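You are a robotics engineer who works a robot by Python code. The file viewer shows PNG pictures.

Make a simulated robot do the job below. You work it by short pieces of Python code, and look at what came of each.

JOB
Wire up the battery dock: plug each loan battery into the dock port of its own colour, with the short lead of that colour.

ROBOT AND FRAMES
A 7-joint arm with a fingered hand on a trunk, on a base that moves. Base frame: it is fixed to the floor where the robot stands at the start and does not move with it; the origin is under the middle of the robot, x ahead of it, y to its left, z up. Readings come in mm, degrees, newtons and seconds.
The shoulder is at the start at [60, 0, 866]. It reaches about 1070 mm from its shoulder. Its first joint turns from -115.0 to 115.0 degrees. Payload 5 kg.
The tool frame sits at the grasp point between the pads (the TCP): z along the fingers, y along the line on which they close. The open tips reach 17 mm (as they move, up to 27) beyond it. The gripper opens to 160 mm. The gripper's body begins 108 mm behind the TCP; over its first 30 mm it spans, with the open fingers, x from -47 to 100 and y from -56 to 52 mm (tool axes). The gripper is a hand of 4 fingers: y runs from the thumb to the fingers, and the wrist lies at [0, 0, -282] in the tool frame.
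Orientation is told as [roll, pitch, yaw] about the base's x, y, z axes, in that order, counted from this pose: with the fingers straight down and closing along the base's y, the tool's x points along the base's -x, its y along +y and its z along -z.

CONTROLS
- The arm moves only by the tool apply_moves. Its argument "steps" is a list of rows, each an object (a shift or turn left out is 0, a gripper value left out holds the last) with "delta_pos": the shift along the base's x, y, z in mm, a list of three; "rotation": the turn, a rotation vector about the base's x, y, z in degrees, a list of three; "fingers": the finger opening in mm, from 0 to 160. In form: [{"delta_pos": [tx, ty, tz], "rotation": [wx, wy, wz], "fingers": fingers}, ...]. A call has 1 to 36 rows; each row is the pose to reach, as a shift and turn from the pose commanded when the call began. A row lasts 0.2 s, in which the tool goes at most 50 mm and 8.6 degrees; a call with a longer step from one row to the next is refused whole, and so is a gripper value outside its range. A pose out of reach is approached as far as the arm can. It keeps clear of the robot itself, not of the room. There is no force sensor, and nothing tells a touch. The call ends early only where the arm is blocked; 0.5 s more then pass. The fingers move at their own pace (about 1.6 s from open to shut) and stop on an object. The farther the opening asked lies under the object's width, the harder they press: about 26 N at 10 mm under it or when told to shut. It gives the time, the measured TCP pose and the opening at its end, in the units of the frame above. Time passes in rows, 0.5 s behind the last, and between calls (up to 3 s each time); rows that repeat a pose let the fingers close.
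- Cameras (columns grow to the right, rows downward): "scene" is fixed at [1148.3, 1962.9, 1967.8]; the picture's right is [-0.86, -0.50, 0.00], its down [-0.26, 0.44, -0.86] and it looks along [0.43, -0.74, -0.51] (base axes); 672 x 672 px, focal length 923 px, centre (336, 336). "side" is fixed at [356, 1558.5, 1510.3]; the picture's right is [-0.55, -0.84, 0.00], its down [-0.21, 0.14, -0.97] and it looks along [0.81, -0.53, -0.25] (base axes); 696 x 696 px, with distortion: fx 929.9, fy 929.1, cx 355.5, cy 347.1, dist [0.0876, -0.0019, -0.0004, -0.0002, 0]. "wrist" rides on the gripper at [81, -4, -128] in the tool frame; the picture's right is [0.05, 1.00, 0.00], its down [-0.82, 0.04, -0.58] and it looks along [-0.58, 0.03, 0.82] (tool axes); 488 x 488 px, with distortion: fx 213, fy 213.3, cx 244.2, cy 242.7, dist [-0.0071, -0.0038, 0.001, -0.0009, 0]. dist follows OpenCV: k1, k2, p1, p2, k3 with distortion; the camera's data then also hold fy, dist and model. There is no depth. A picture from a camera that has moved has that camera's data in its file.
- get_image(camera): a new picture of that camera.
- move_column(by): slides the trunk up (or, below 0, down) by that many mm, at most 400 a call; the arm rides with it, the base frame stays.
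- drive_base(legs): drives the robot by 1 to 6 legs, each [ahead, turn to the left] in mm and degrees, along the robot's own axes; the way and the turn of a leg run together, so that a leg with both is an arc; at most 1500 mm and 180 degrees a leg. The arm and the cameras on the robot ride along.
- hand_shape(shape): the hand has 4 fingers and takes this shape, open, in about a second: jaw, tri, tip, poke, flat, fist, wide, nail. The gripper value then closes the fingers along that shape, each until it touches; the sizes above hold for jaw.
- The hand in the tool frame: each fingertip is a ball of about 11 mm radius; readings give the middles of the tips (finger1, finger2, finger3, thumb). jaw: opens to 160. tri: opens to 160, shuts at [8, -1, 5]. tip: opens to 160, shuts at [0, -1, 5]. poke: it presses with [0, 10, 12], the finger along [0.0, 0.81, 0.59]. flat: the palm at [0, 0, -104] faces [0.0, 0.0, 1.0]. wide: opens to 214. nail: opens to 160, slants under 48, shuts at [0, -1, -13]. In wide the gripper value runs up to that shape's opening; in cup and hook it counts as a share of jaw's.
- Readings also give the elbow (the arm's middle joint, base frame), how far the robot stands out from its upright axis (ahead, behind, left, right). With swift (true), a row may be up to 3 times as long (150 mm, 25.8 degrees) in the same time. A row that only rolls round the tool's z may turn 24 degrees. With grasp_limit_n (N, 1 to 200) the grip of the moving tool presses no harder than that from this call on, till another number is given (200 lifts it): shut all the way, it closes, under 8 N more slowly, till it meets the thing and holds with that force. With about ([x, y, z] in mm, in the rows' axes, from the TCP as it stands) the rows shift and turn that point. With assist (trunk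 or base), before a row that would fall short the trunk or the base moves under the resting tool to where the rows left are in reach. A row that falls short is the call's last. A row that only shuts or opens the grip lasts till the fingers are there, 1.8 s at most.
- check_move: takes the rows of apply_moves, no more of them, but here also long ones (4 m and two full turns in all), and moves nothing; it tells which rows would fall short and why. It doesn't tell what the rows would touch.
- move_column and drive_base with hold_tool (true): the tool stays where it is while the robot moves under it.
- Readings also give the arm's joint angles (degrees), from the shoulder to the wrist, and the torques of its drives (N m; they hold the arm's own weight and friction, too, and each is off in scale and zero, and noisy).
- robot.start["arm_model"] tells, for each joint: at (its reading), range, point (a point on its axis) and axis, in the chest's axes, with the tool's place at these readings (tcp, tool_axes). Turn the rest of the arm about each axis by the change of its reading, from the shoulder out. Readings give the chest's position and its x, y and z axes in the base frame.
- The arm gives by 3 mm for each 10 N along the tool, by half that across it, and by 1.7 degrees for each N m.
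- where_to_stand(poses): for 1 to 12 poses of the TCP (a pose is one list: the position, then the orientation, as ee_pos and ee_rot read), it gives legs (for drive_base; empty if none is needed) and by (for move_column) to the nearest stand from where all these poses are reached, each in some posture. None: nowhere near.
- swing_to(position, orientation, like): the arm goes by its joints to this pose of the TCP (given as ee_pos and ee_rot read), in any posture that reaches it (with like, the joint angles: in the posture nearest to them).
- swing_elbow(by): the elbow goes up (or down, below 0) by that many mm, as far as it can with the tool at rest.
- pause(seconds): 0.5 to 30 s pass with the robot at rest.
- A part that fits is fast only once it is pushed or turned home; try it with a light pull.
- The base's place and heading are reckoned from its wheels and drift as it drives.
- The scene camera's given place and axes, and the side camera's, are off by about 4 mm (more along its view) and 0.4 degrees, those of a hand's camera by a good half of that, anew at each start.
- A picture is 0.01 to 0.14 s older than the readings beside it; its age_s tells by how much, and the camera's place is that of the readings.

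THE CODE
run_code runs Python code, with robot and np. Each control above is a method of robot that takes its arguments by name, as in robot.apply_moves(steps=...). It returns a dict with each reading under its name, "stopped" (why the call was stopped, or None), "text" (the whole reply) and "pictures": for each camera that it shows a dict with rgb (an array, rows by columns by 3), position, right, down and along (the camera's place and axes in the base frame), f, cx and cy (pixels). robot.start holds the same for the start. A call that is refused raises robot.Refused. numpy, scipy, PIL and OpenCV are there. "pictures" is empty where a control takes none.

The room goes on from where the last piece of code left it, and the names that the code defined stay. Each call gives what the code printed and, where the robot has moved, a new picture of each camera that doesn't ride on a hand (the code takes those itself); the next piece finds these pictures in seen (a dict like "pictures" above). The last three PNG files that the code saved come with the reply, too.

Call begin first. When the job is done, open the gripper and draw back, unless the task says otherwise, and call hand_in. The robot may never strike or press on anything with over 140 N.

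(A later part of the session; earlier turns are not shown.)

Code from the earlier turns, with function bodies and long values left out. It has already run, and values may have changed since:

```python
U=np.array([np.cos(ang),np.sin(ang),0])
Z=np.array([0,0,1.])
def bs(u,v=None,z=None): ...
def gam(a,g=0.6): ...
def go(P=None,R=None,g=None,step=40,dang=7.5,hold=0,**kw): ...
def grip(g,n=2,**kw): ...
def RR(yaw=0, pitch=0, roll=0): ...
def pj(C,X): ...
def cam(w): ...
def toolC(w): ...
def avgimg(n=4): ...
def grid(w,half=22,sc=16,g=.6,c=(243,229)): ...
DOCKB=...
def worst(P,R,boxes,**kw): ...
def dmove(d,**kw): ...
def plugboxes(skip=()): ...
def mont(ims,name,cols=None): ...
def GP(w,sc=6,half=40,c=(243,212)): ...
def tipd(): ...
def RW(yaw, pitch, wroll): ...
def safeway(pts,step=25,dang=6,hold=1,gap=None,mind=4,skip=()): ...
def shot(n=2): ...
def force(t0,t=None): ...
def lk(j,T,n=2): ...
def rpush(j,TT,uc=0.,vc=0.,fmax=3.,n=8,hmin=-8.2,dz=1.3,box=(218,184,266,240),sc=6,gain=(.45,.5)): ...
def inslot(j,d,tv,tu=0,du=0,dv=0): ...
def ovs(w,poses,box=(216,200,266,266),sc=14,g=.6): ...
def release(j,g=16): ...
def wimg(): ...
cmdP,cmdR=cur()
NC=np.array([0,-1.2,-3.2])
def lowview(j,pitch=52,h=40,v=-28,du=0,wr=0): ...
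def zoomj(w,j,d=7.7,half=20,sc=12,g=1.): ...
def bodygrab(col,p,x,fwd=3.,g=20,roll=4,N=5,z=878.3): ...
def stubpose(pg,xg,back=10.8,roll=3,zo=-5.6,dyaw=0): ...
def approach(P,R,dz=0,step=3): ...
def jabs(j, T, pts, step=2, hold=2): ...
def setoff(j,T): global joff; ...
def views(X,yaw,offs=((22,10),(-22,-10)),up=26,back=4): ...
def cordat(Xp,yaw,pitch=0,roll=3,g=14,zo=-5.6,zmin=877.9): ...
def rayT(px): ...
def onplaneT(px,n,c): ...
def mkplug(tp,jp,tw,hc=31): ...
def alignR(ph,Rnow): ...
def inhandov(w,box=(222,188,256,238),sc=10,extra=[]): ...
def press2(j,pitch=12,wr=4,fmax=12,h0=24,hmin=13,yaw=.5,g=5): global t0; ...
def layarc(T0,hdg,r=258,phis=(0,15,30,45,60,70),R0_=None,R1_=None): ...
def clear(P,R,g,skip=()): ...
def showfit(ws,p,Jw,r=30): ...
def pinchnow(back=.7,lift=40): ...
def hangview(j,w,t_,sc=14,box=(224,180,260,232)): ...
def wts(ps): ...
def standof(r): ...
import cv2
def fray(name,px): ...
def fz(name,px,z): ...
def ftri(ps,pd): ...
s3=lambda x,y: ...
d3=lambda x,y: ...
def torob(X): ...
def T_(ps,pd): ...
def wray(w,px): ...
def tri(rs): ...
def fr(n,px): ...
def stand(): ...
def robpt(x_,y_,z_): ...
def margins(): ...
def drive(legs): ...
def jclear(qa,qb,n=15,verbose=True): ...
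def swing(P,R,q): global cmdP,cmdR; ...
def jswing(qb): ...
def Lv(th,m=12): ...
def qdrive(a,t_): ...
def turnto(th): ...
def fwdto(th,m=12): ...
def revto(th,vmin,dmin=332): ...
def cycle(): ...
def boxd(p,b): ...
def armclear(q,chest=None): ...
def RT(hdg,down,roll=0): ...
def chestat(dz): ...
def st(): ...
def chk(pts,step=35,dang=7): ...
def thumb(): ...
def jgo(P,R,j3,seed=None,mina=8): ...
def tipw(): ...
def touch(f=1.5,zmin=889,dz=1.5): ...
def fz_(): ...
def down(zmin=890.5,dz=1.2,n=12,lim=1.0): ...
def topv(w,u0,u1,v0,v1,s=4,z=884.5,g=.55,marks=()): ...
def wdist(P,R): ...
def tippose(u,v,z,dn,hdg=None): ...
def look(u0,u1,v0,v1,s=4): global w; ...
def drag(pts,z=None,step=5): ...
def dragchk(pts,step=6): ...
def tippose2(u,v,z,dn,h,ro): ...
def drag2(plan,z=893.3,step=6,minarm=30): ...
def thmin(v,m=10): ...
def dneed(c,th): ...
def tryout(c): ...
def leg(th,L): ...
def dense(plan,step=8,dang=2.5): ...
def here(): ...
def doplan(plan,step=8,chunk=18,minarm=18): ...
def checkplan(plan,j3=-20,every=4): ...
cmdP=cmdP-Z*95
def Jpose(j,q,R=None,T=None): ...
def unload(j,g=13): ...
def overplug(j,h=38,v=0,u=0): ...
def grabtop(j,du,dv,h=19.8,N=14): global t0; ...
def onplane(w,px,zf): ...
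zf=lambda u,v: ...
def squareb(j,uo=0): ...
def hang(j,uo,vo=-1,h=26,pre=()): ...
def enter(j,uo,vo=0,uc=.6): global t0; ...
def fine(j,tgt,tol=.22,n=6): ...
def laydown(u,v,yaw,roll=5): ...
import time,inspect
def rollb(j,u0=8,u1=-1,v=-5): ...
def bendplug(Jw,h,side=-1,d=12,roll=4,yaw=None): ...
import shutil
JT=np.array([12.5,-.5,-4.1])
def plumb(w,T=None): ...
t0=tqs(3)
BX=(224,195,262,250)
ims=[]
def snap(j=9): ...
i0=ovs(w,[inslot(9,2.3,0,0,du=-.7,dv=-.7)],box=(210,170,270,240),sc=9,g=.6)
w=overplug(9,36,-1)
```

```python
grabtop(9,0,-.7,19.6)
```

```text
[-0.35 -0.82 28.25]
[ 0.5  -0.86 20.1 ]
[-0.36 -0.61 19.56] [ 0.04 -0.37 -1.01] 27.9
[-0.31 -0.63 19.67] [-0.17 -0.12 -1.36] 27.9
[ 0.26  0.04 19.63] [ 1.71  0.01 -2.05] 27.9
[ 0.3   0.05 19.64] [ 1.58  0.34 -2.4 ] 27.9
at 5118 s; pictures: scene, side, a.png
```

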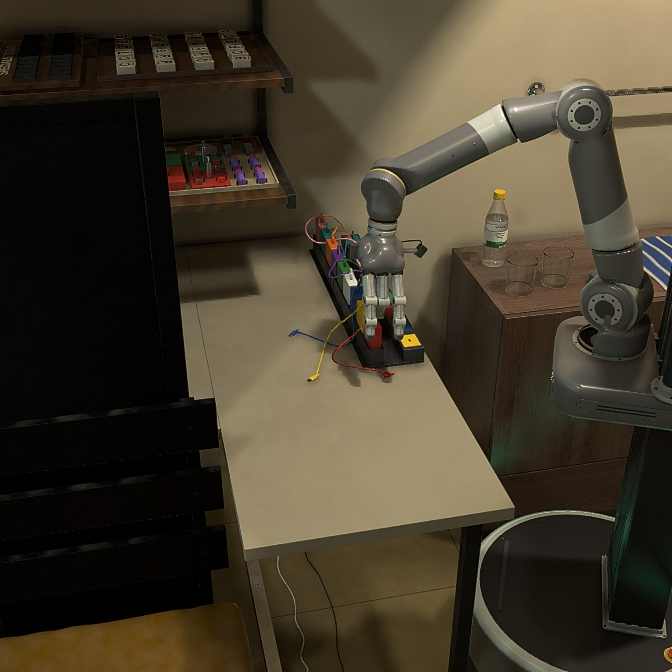

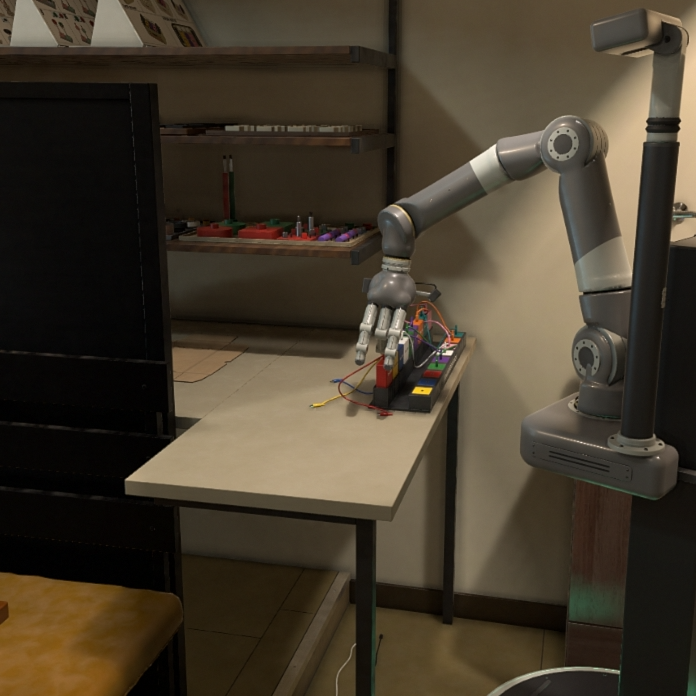

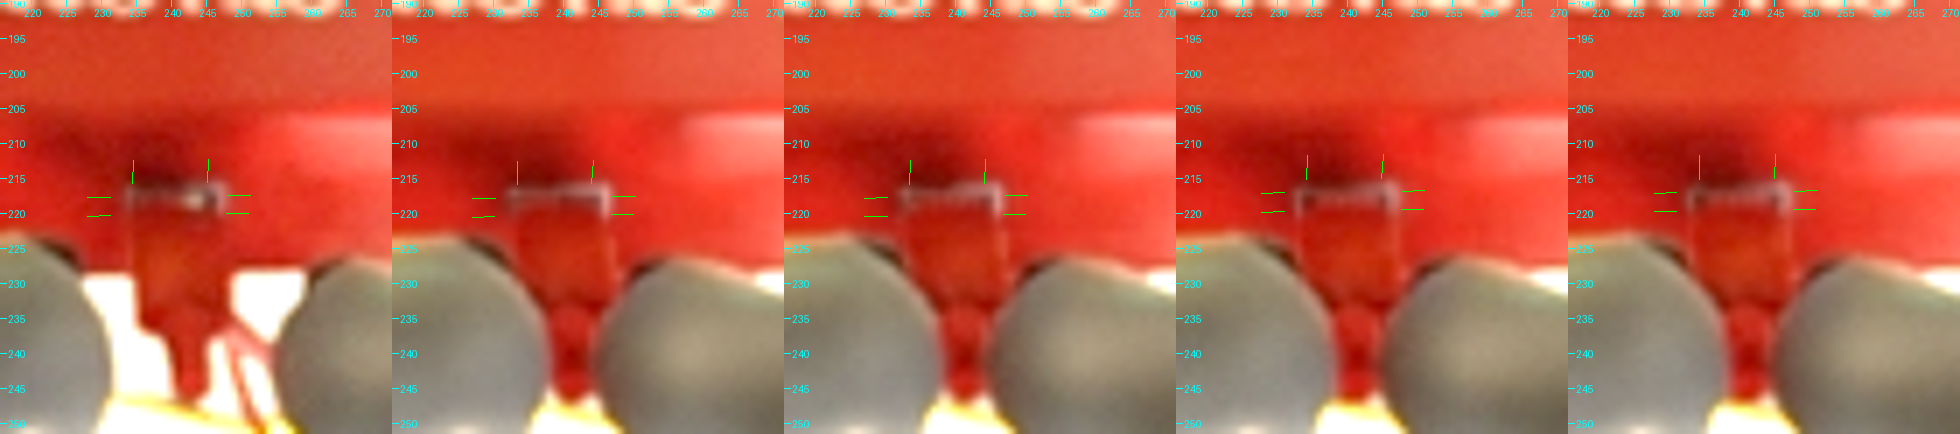

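```python
ims=rpush(9,NC,-.3,-.4,fmax=12.5,hmin=13.5,n=12,box=(220,195,270,250),sc=5);mont(ims,'a.png')
```

```text
[ 0.19 -0.09 19.5 ] [ 0.81 -0.03 -3.59] 27.9
[ 0.08 -0.18 19.15] [ 0.29  0.84 -8.8 ] 27.9
[ 0.15 -0.22 18.91] [ 0.8  -0.29 -9.  ] 27.9
[ 0.15 -0.37 16.83] [ 0.63  0.74 -8.28] 27.9
[-0.17  0.25 16.32] [-0.64  0.9  -7.64] 27.9
[-0.51  0.12 15.5 ] [-0.7   1.2  -8.02] 27.9
[-0.33 -0.37 15.21] [  0.11  -0.24 -10.44] 27.9
[-0.15 -0.19 14.87] [  0.95  -0.11 -12.57] 28.2
at 5123 s; pictures: scene, side, a.png
```

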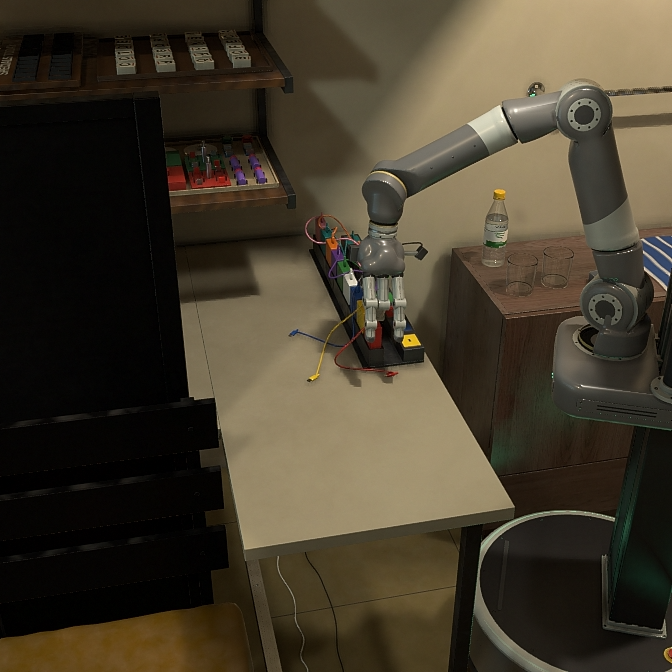

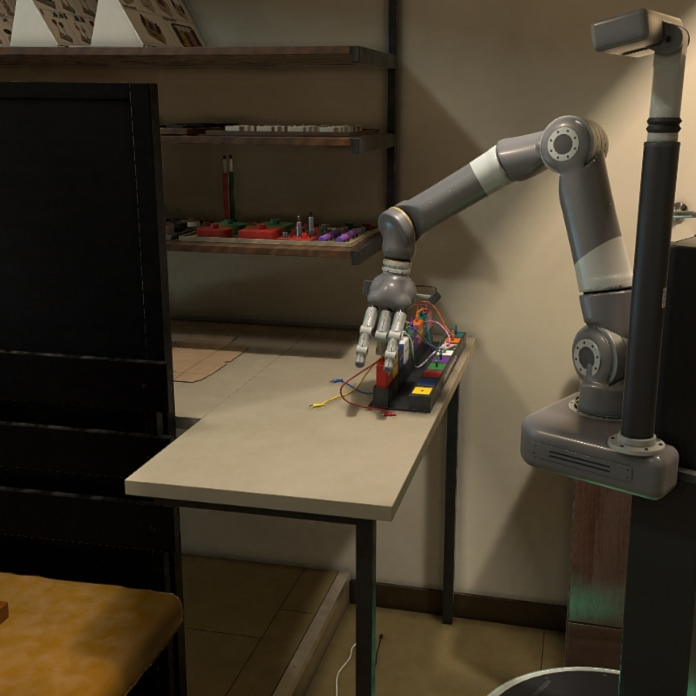

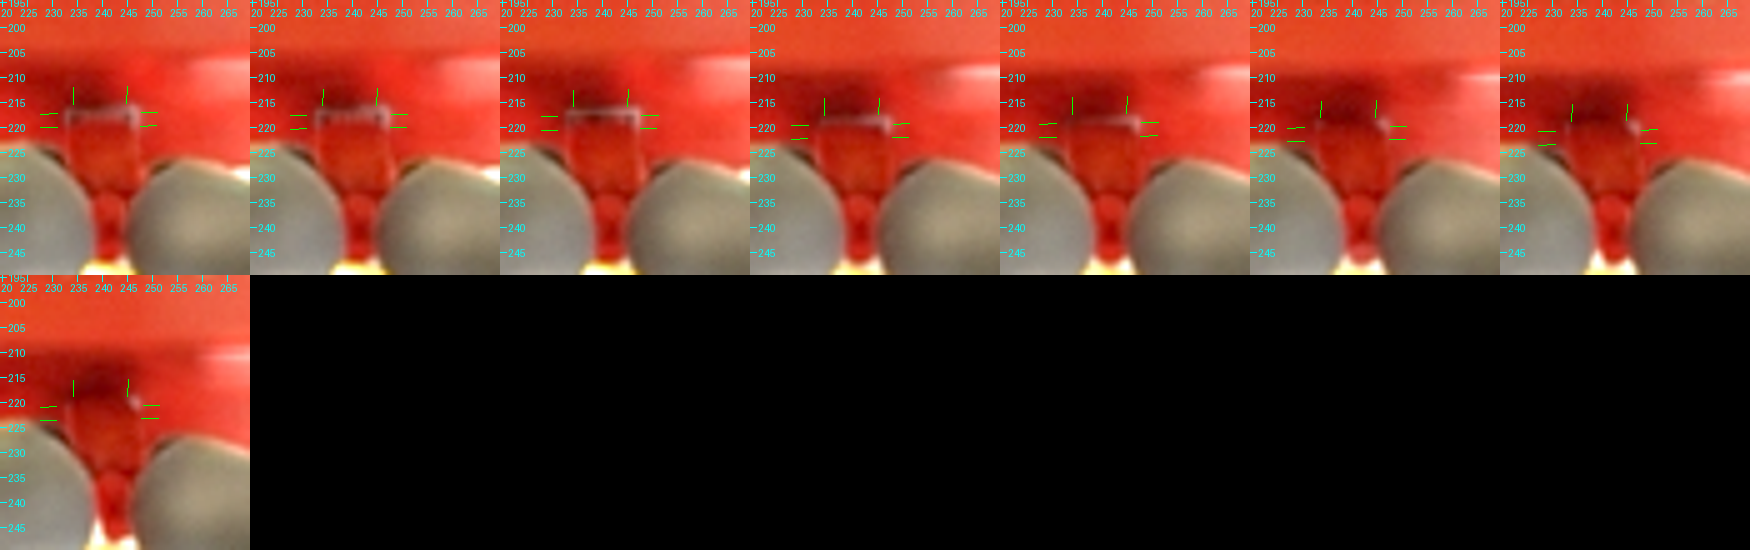

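```python
i0=release(9);w=lowview(9,pitch=33,h=36,v=-22);mont(zoomj(w,9,g=.7),'b.png');st()
pts=[(cmdP+Z*25,RW(.5,20,0)),(bs(890,1735,1020),RR(0,0,4))]
print(chk(pts));safeway(pts,step=25,dang=6,hold=2);st()
w=avgimg(3);mont([topv(w,800,1020,1620,1860,s=4,g=.7),cv2.resize(gam(w['rgb'],.7),None,fx=2,fy=2)],'a.png');print(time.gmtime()[3:5])
```

```text
left [-0.03 -1.46 -0.47]
min dock ('plug9', 24.5, [0, -21, -14]) [ 970.94 1681.62 1013.43] furn ('bracket', 215.5, [-20, -26, -145]) [ 970.94 1681.62 1013.43]
[  25.9   -7.    21.   133.6   31.1   34.2 -160.1] elbow [ 792. 1245. 1459.] arm (np.float64(170.1), 'wrist', 'cords') chest 1069.0
5 True 
True
min dock ('plug9', 29.9, [0, -39, -13]) [ 910.68 1722.11 1025.42] furn ('bracket', 231.7, [0, -62, -47]) [ 972.72 1683.43 1041.69]
[  14.1   16.3   33.7  101.6  -27.3   76.7 -116.1] elbow [ 885. 1362. 1430.] arm (np.float64(178.9), 'wrist', 'bats') chest 1069.0
(11, 57)
at 5134 s; pictures: scene, side, b.png, a.png
```

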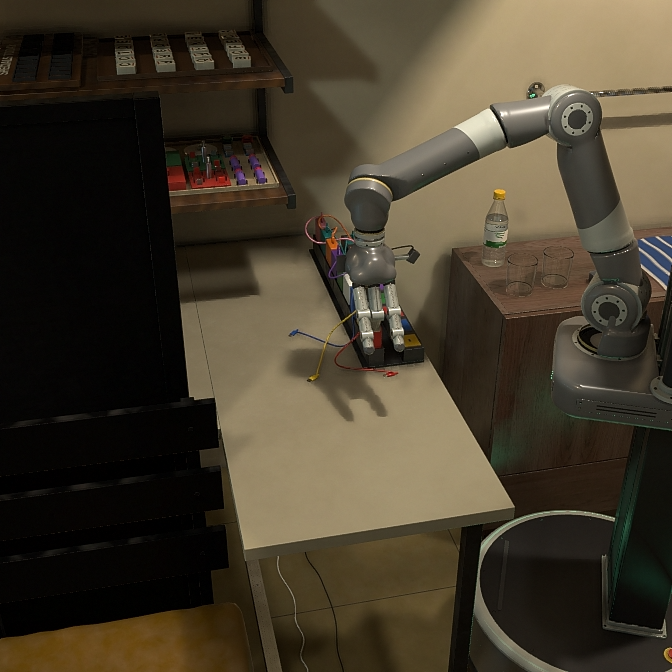

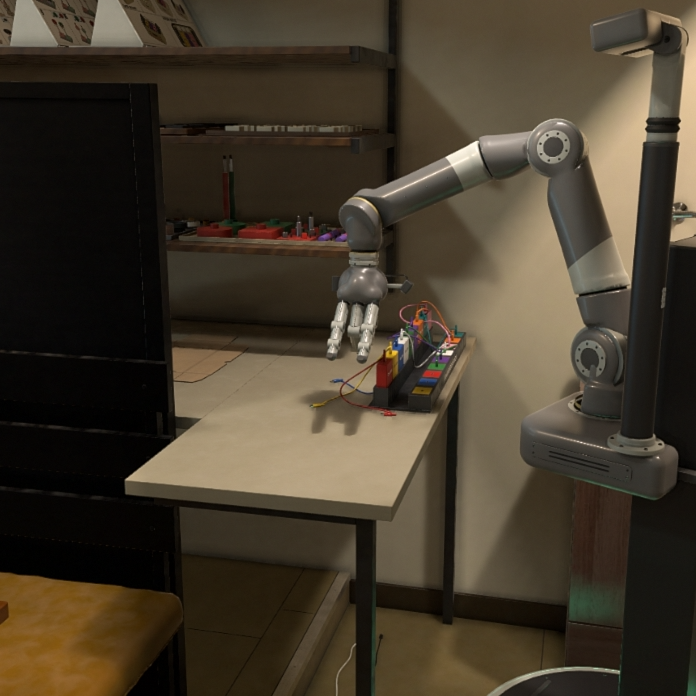

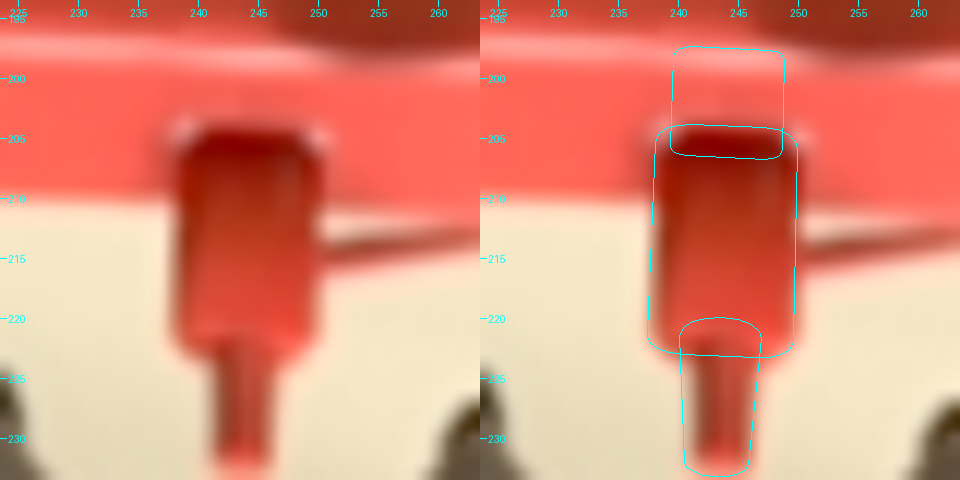

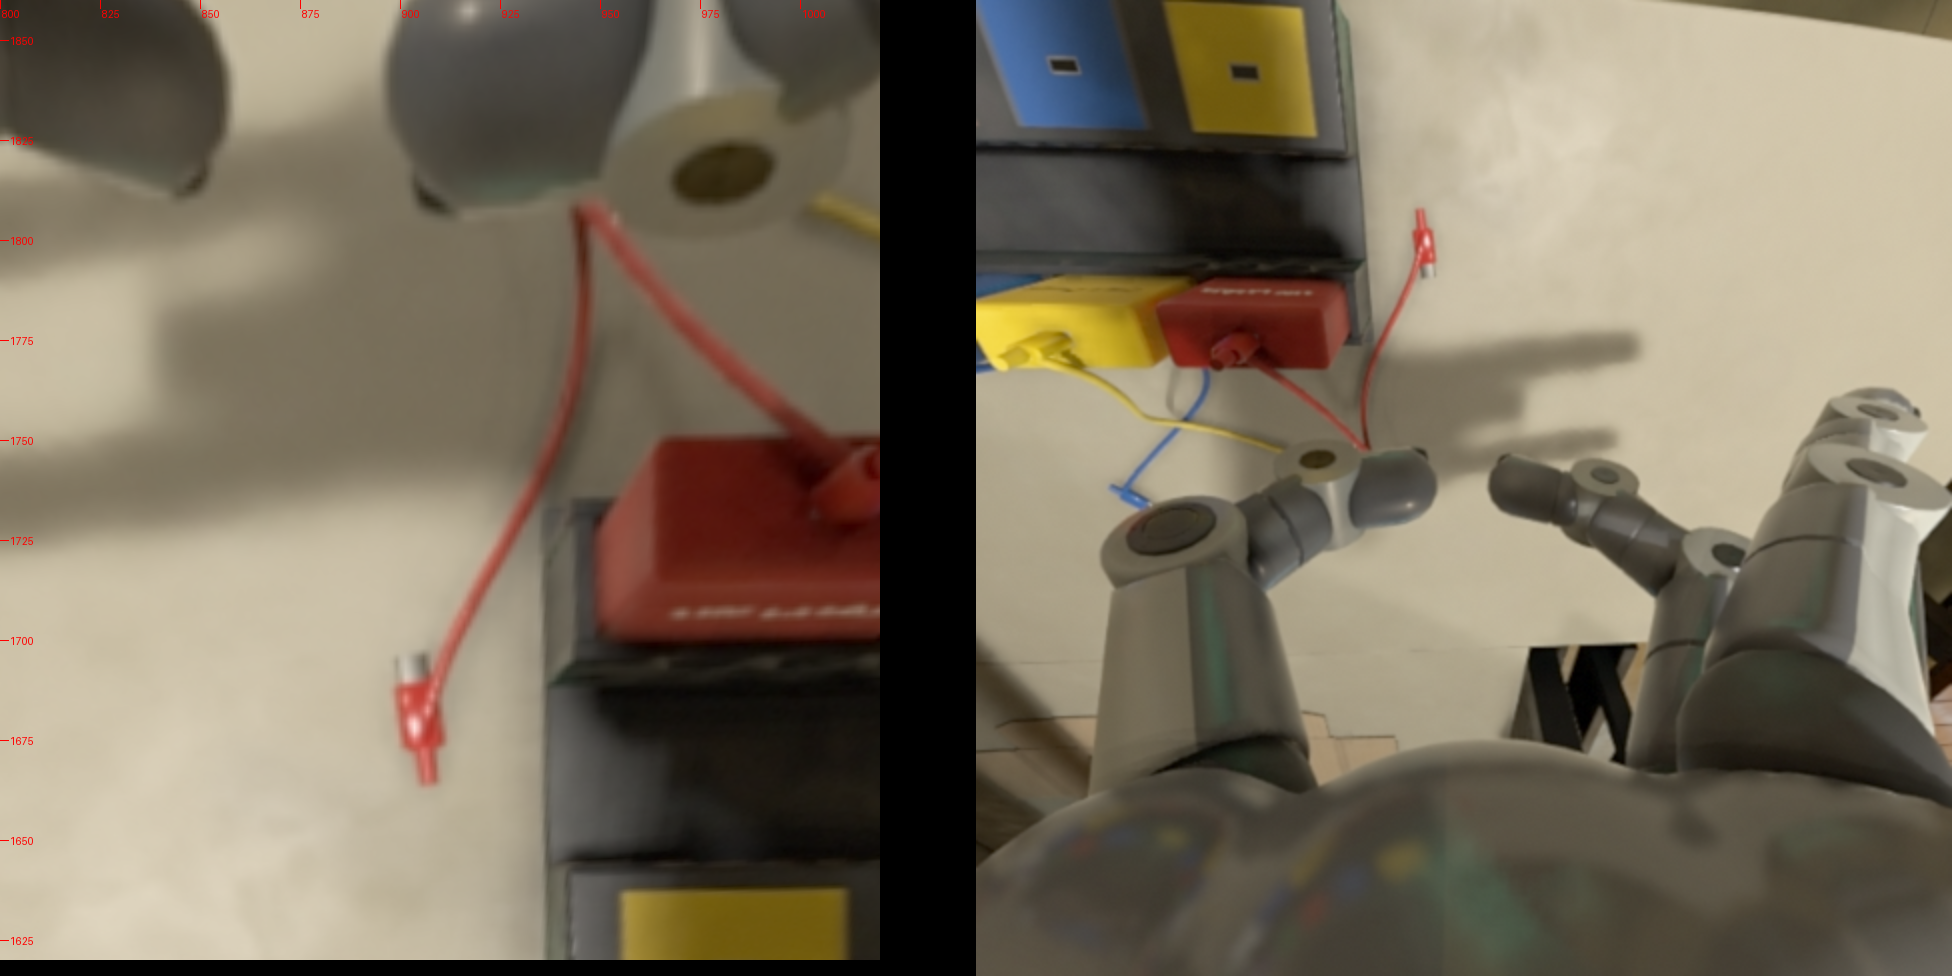

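```python
print({k:np.round(v,0).tolist() for k,v in DOCKB.items()})
B_={k:v for k,v in {**DOCKB,**plugboxes(())}.items() if not k.startswith('desk')}
for yaw,pt,ro in ((-25,0,3),(-25,15,3),(-10,0,3),(-40,10,3),(-25,20,0)):
    print(yaw,pt,ro,[worst(bs(u_,v_,z_),RR(yaw,pt,ro),B_,gap=14,shut=False,shape='nail') for u_,v_,z_ in ((909,1686,885),(890,1686,885))])
ws=[]
for P,R in ((bs(897,1685,925),RR(-25,5,6)),(bs(893,1683,925),RR(-70,10,4))):
    safeway([(P,R)],step=12,dang=5,hold=2,mind=6);ws.append(shot(4))
ims=[]
for w in ws:
    c=np.round(pj(cam(w),bs(906,1685,886))).astype(int);ims.append(grid(w['rgb'],half=45,sc=9,c=tuple(c)))
mont(ims,'a.png')
```

```text
{'bats': [[940, 1695, 883], [1536, 1723, 981]], 'bar': [[938, 1596, 883], [1536, 1651, 921]], 'desk': [[452, 1579, 855], [1700, 2056, 883]], 'desk2': [[790, 2056, 855], [1700, 3000, 883]], 'holder': [[937, 1690, 883], [1538, 1727, 922]]}
-25 0 3 [('plug9', -7.0, [-20, -26, -125]), ('bar', -2.8, [0, -62, -47])]
-25 15 3 [('bar', -7.6, [0, -62, -47]), ('bar', -7.6, [0, -62, -47])]
-10 0 3 [('plug9', -7.4, [-20, -26, -125]), ('bats', -0.9, [-20, -26, -125])]
-40 10 3 [('bar', -14.8, [0, -50, -30]), ('bar', -5.8, [0, -62, -47])]
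-25 20 0 [('bar', -8.5, [0, -50, -30]), ('bar', -5.7, [0, -62, -47])]
min dock ('bats', -6.0, [0, -39, -13]) [ 893.89 1707.22  967.22] furn ('bracket', 264.8, [0, 0, -290]) [ 890.78 1729.44 1009.44]
Traceback (most recent call last):
  File "code786", line 7, in <module>
    safeway([(P,R)],step=12,dang=5,hold=2,mind=6);ws.append(shot(4))
    ~~~~~~~^^^^^^^^^^^^^^^^^^^^^^^^^^^^^^^^^^^^^^
  File "code237", line 8, in safeway
    if ds[i][1]<mind or df[k][1]<8: raise RuntimeError('not clear')
                                    ^^^^^^^^^^^^^^^^^^^^^^^^^^^^^^^
RuntimeError: not clear
at 5134 s; pictures: none, as the robot has not moved
```

```python
R_=RR(-90,24,7);grip(4,2)
for u_ in (921,923):
    print(u_,worst(bs(u_,1678,882),R_,B_,gap=4,shut=False,shape='nail'))
pts=[(bs(880,1720,1030),RR(-45,12,5)),(bs(890,1690,1000),R_),(bs(917,1678,935),R_),(bs(921,1678,900),R_)]
print(chk(pts));safeway(pts,step=15,dang=6,hold=2,mind=3);st();w=shot(4)
c=np.round(pj(cam(w),bs(906,1685,886))).astype(int)
mont([grid(w['rgb'],half=45,sc=9,c=tuple(c)),topv(w,870,950,1645,1725,s=9,z=886,g=.7)],'a.png')
```

```text
921 ('bar', 7.6, [0, -34, -13])
923 ('bar', 5.6, [0, -34, -13])
19 True 
True
min dock ('bar', 7.6, [0, -34, -13]) [ 921. 1678.  900.] furn ('panel', 263.2, [-30, 124, -14]) [ 882.5 1712.5 1022.5]
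[  1.   15.2  29.6 127.9 -63.1  50.6  25.7] elbow [ 852. 1370. 1434.] arm (np.float64(93.3), 'wrist', 'bats') chest 1069.9
at 5141 s; pictures: scene, side, a.png
```

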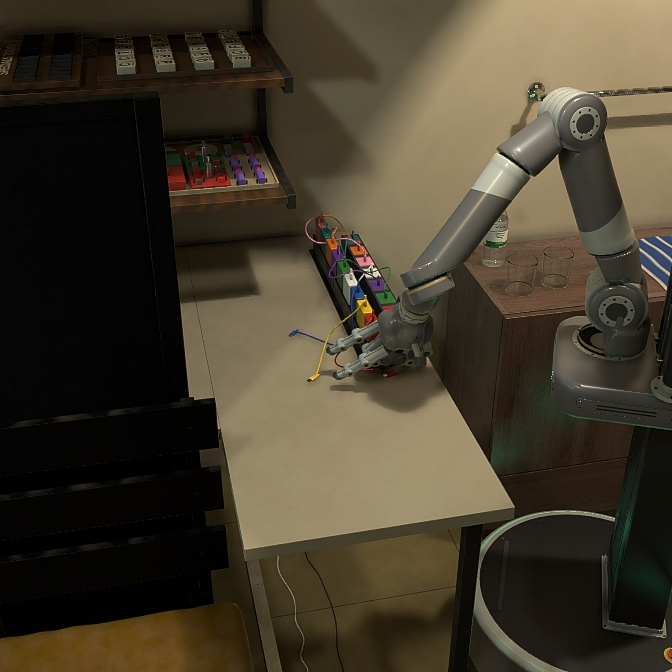

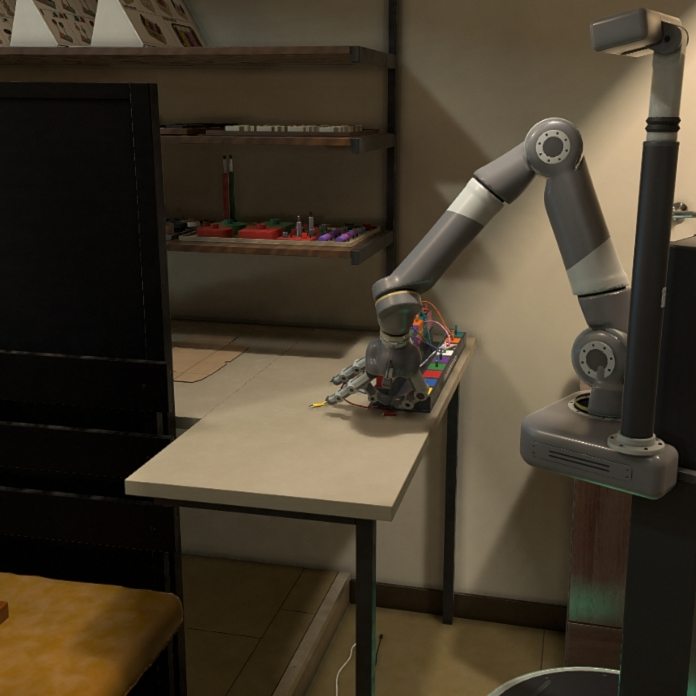

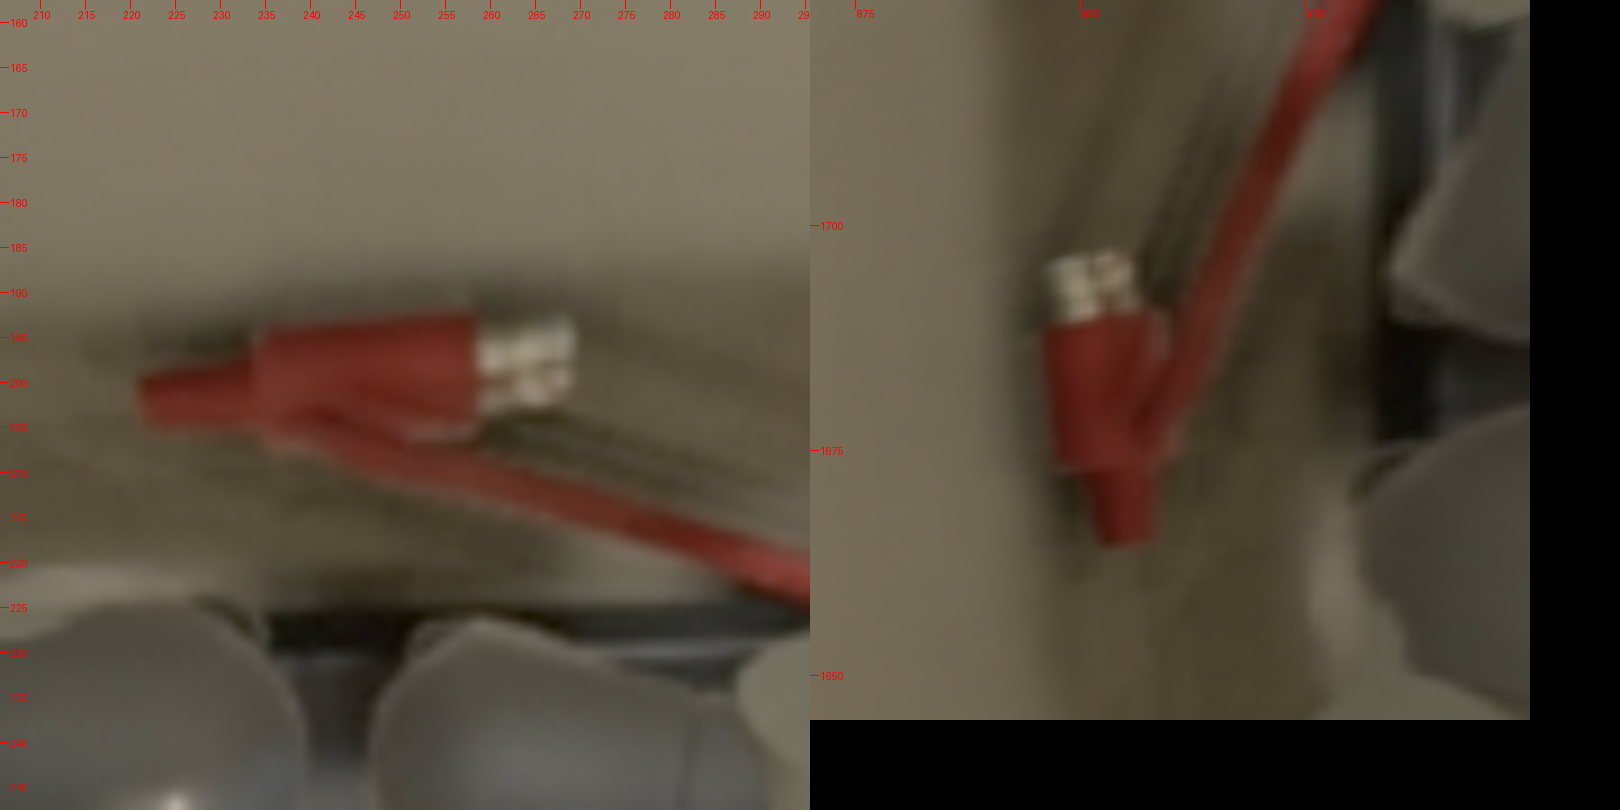

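```python
off=cmdP-toolC(w)[0];ims=[]
safeway([(bs(921,1679,883.6)+off,R_)],step=4,hold=1,mind=3);ims.append(GP(wimg(),5,48))
for u_,v_ in ((895,1680),(862,1686)):
    go(bs(u_,v_,883.6)+off,step=5,hold=2);ims.append(GP(wimg(),5,48))
go(cmdP+U*8+Z*6,step=4,hold=1);go(cmdP+Z*25-U*6,step=8,hold=3);w=avgimg(3)
ims.append(topv(w,820,930,1640,1750,s=4.4,z=886,g=.7));mont(ims,'a.png')
```

```text
min dock ('bar', 7.7, [0, -34, -13]) [ 920.87 1677.86  896.8 ] furn ('panel', 298.2, [30, 124, -14]) [ 920.87 1677.86  896.8 ]
at 5149 s; pictures: scene, side, a.png
```

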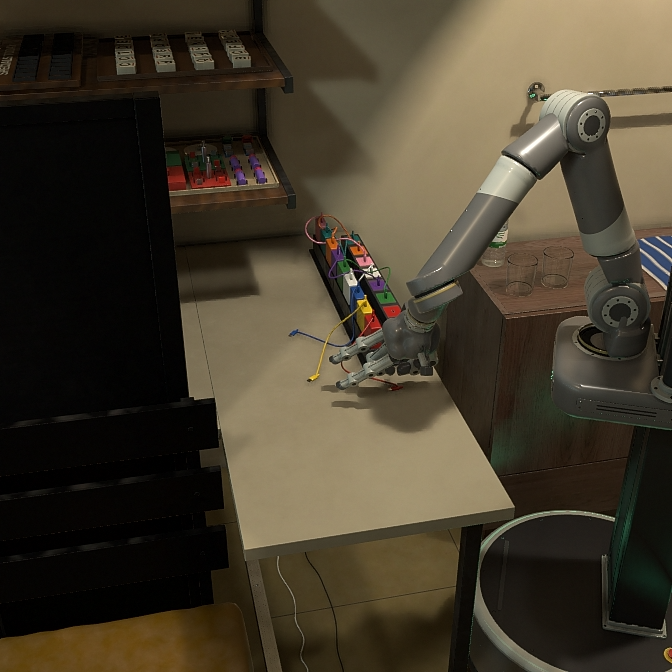

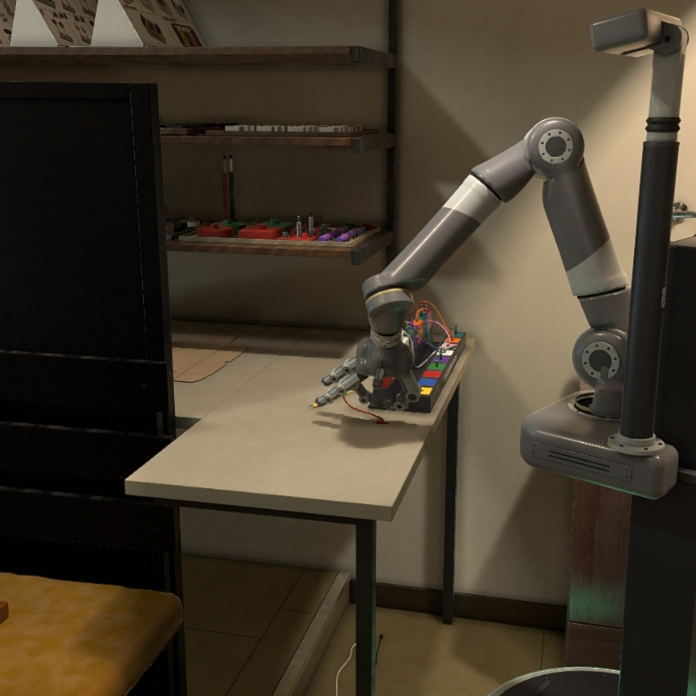

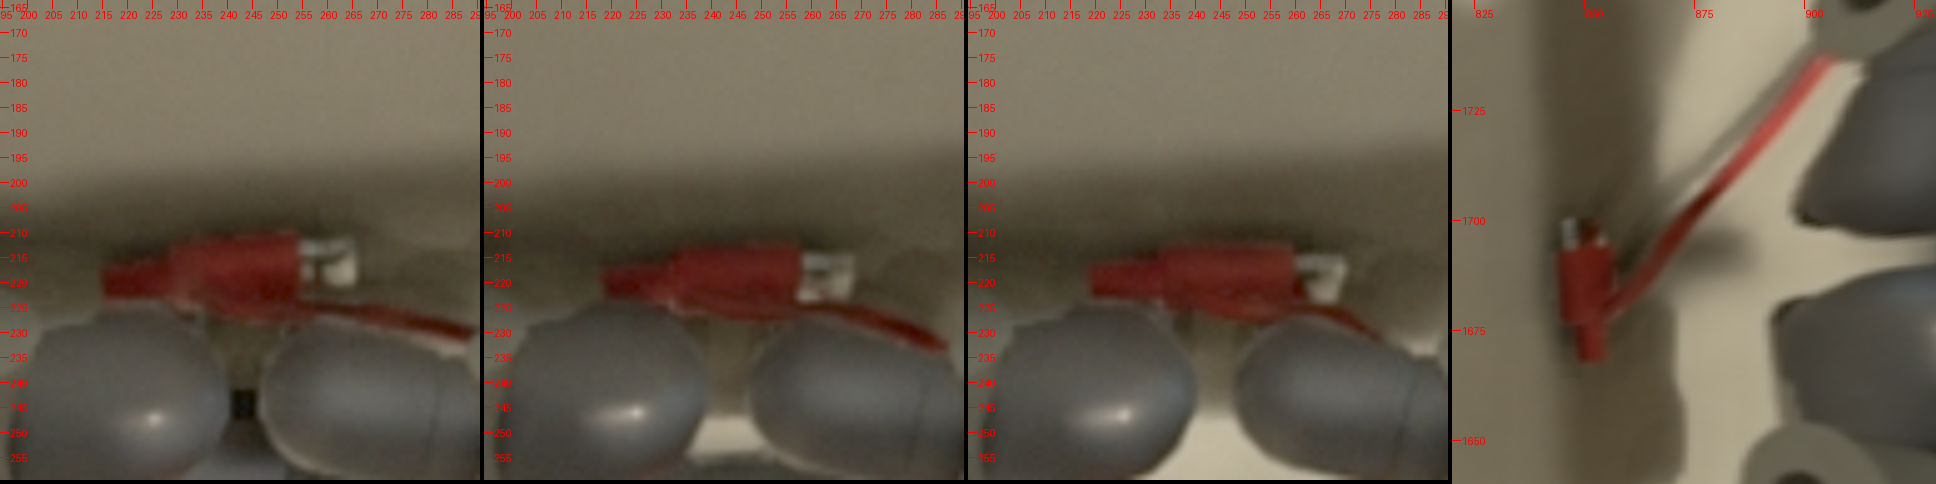

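```python
grip(14,1);R_=RR(-42,0,5)
pts=[(cmdP+Z*25-U*10,cmdR),(bs(868,1697,925),R_)];safeway(pts,step=12,dang=6,hold=2,mind=5);w=shot(3);st()
i0=topv(w,830,920,1655,1745,s=6,z=888,g=.7)
Jw=bs(851,1677,885.6);Xp=bs(870,1698.5,886.5)
w=cordat(Xp,-42,roll=5,g=16);mont([i0,GP(w,6,48),topv(w,830,920,1655,1745,s=6,z=888,g=.7)],'a.png')
```

```text
min dock ('bar', 31.8, [0, -49, -30]) [ 868. 1697.  925.] furn ('chair', 274.4, [-30, 124, -14]) [ 863.12 1692.77  930.  ]
[ 23.1  17.8  44.3 118.2 -25.9  54.3 -60.9] elbow [ 899. 1357. 1427.] arm (np.float64(94.3), 'wrist', 'bats') chest 1069.8
min dock ('bar', 12.6, [0, -61, -47]) [ 869.96 1700.1   896.41] furn ('chair', 277.4, [-30, 124, -14]) [ 869.96 1700.1   896.41]
min dock ('bar', 6.8, [0, -62, -47]) [ 869.96 1700.1   885.41] furn ('chair', 277.4, [-30, 124, -14]) [ 869.96 1700.1   893.66]
[ 869.49 1698.24  880.67] pinch pt [-0.54  0.29 -5.83] J [28.15 -0.11 -4.94]
at 5157 s; pictures: scene, side, a.png
```

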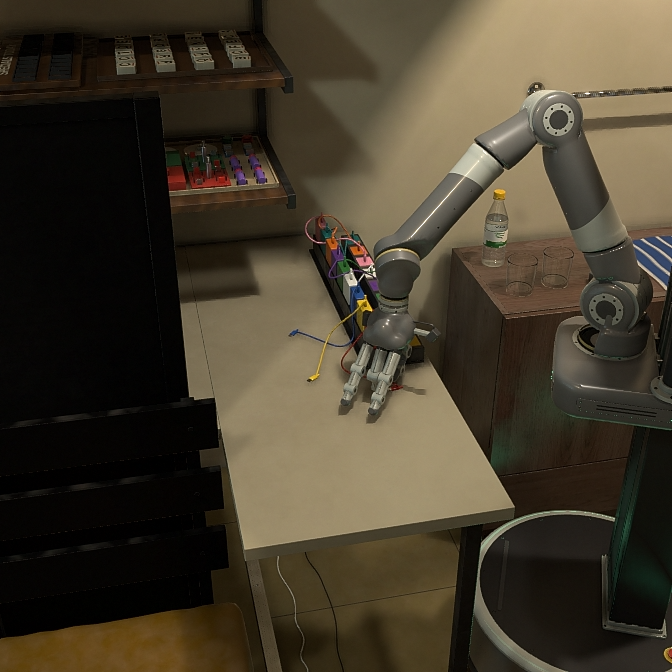

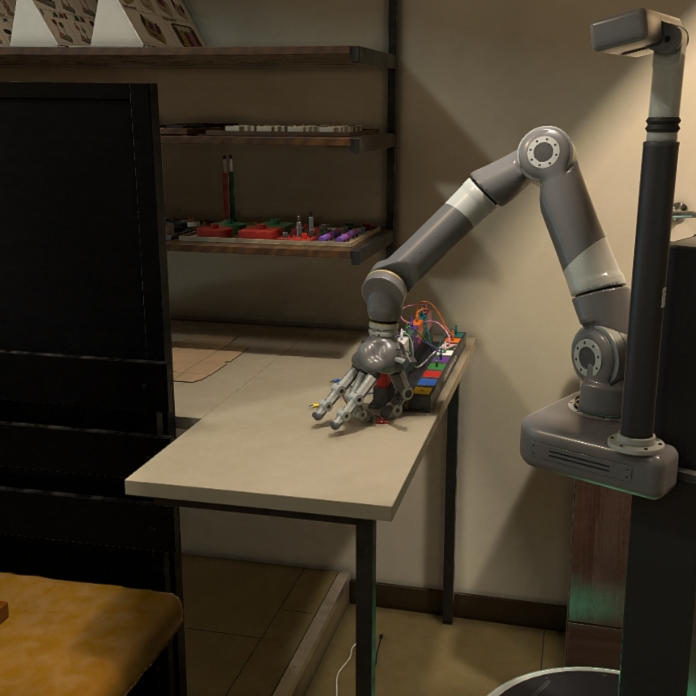

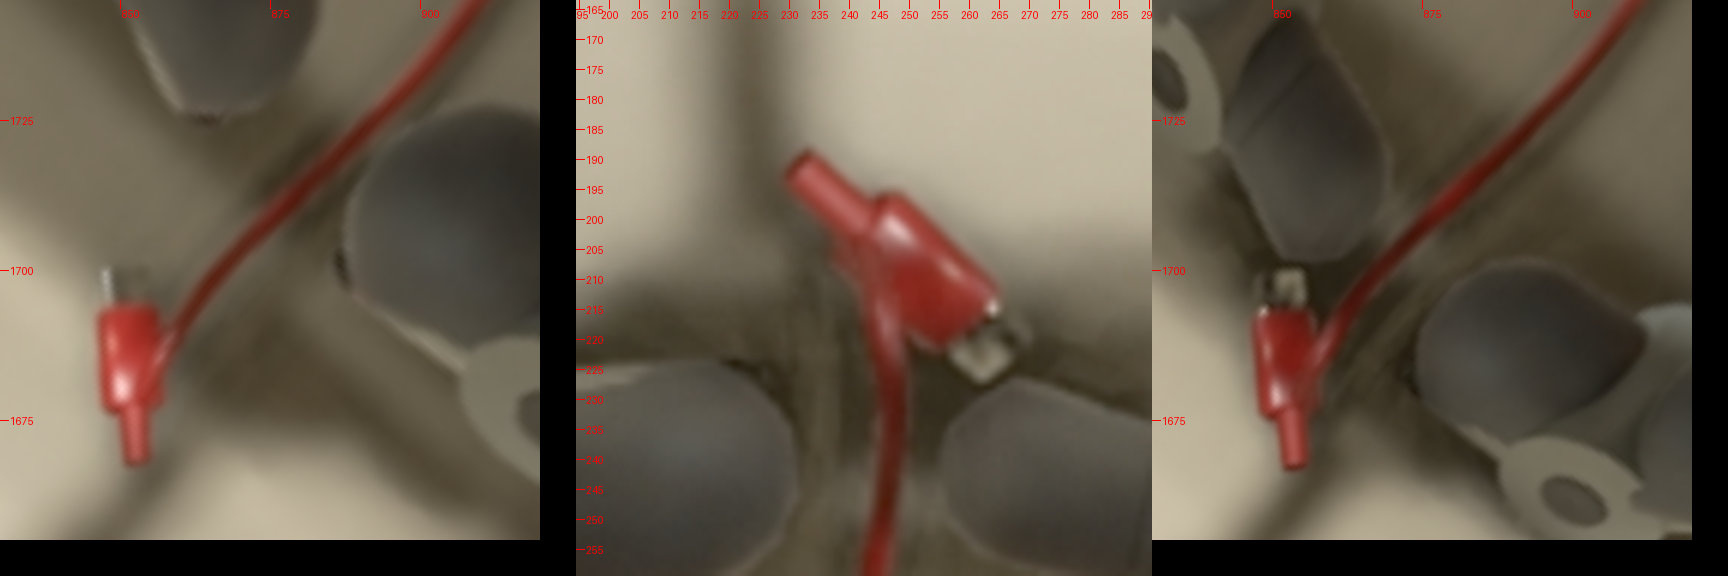

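```python
pinchnow(0,lift=45);shutil.copy('a.png','b.png')
safeway([(bs(862,1730,935),RR(-55,0,5))],step=6,dang=3,hold=4);w=avgimg(3)
mont([GP(w,8,48),cv2.resize(gam(w['rgb'],.7),None,fx=1.6,fy=1.6)],'a.png');print(tipd())
```

```text
shut 21.4
21.4
min dock ('bats', 28.9, [0, -61, -47]) [ 865.75 1714.18  930.65] furn ('chair', 238.1, [-30, 124, -14]) [ 862. 1730.  935.]
21.4
at 5163 s; pictures: scene, side, b.png, a.png
```

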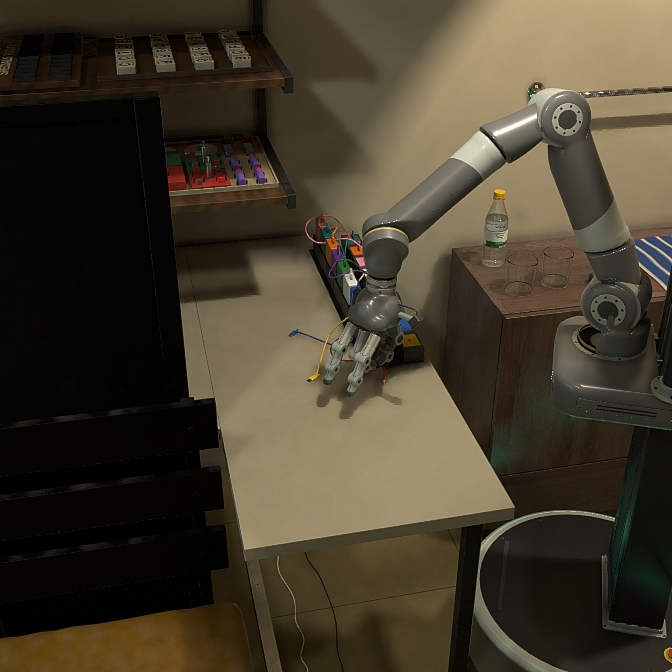

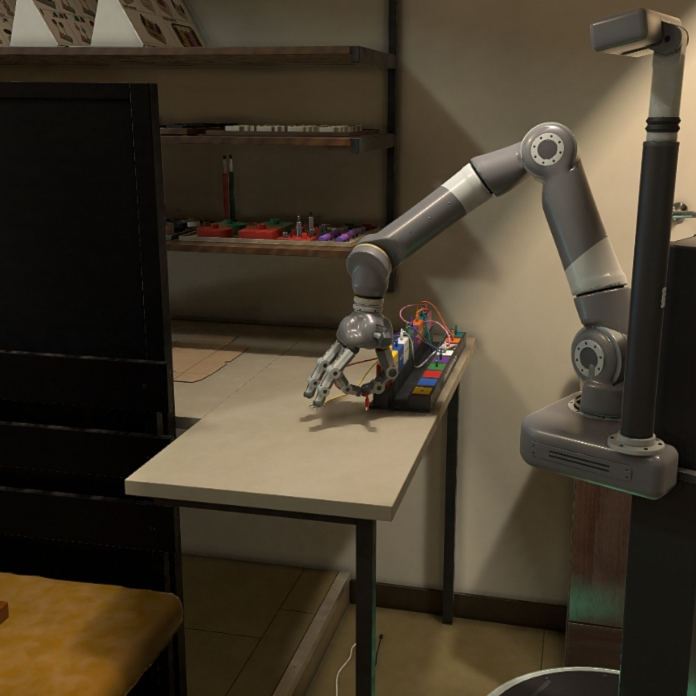

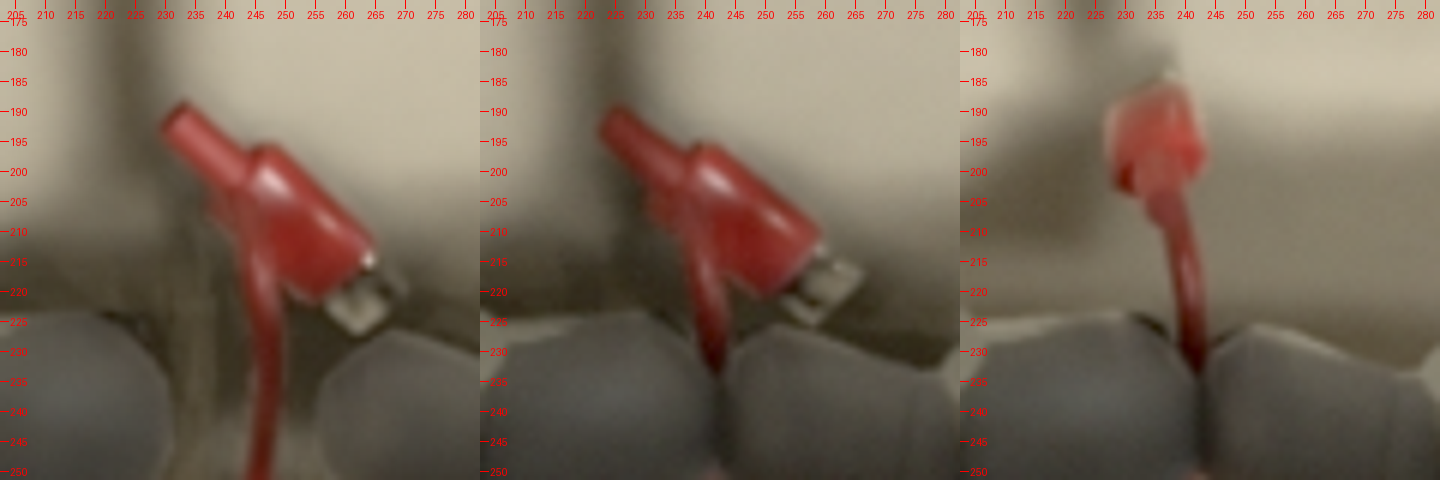

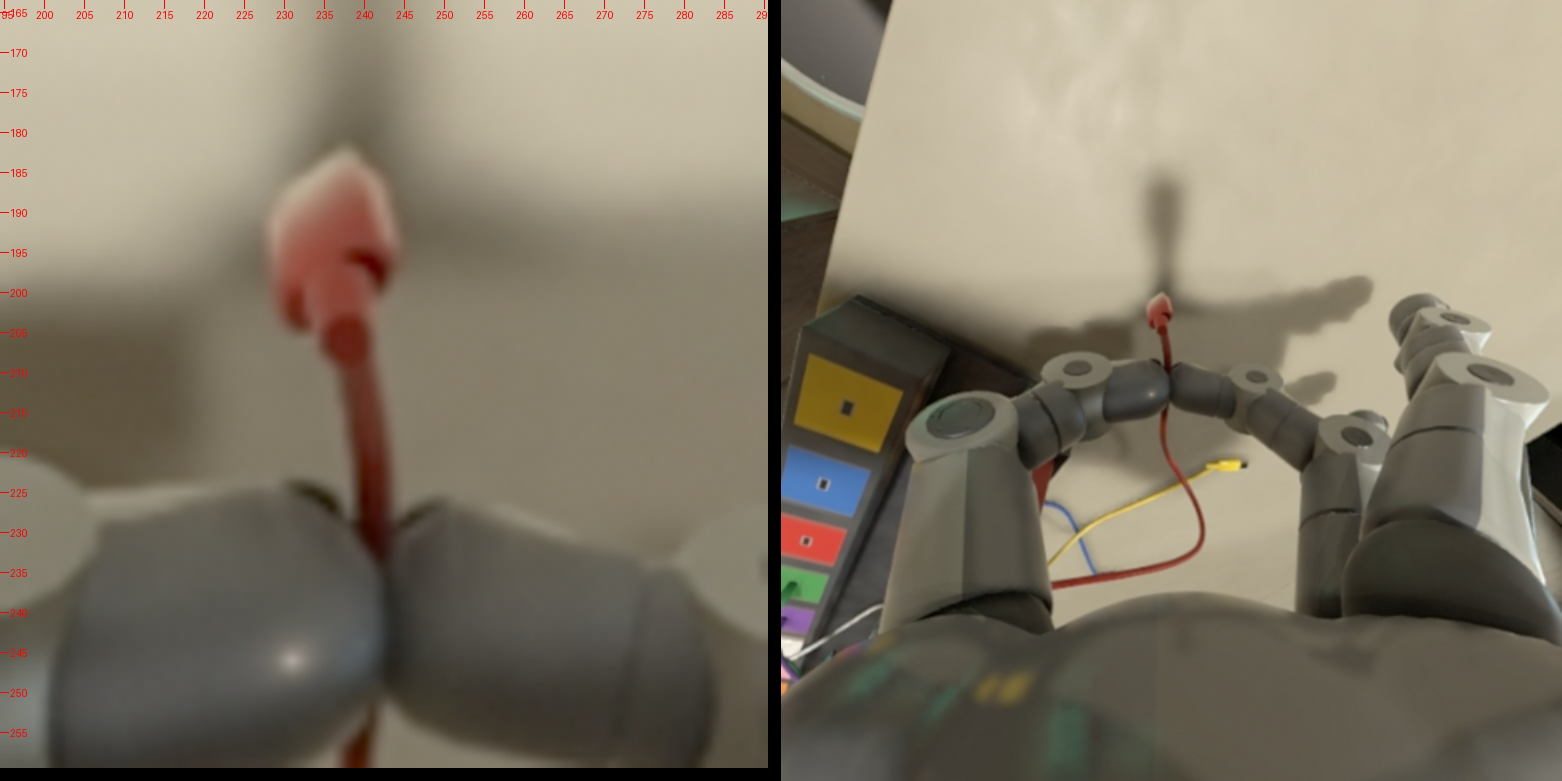

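```python
i0=laydown(868,1745,-50)
ws=views(bs(854,1733,884.5),-45,offs=((0,10),(0,-2)))
mont([i0,topv(ws[0],810,900,1690,1780,s=6,z=885,g=.7),topv(ws[1],810,900,1690,1780,s=6,z=885,g=.7)],'a.png')
```

```text
min dock ('bats', 8.0, [-20, -26, -125]) [ 868.  1745.   880.3] furn ('chair', 226.9, [-30, 124, -14]) [ 868.  1745.   880.3]
min dock ('bats', 18.5, [0, -62, -47]) [ 862.41 1740.41  909.4 ] furn ('chair', 232.8, [-30, 124, -14]) [ 862.41 1740.41  909.4 ]
min dock ('bats', 22.9, [0, -62, -47]) [ 856.83 1735.83  910.5 ] furn ('chair', 235.8, [-30, 124, -14]) [ 856.83 1735.83  910.5 ]
at 5174 s; pictures: scene, side, a.png
```

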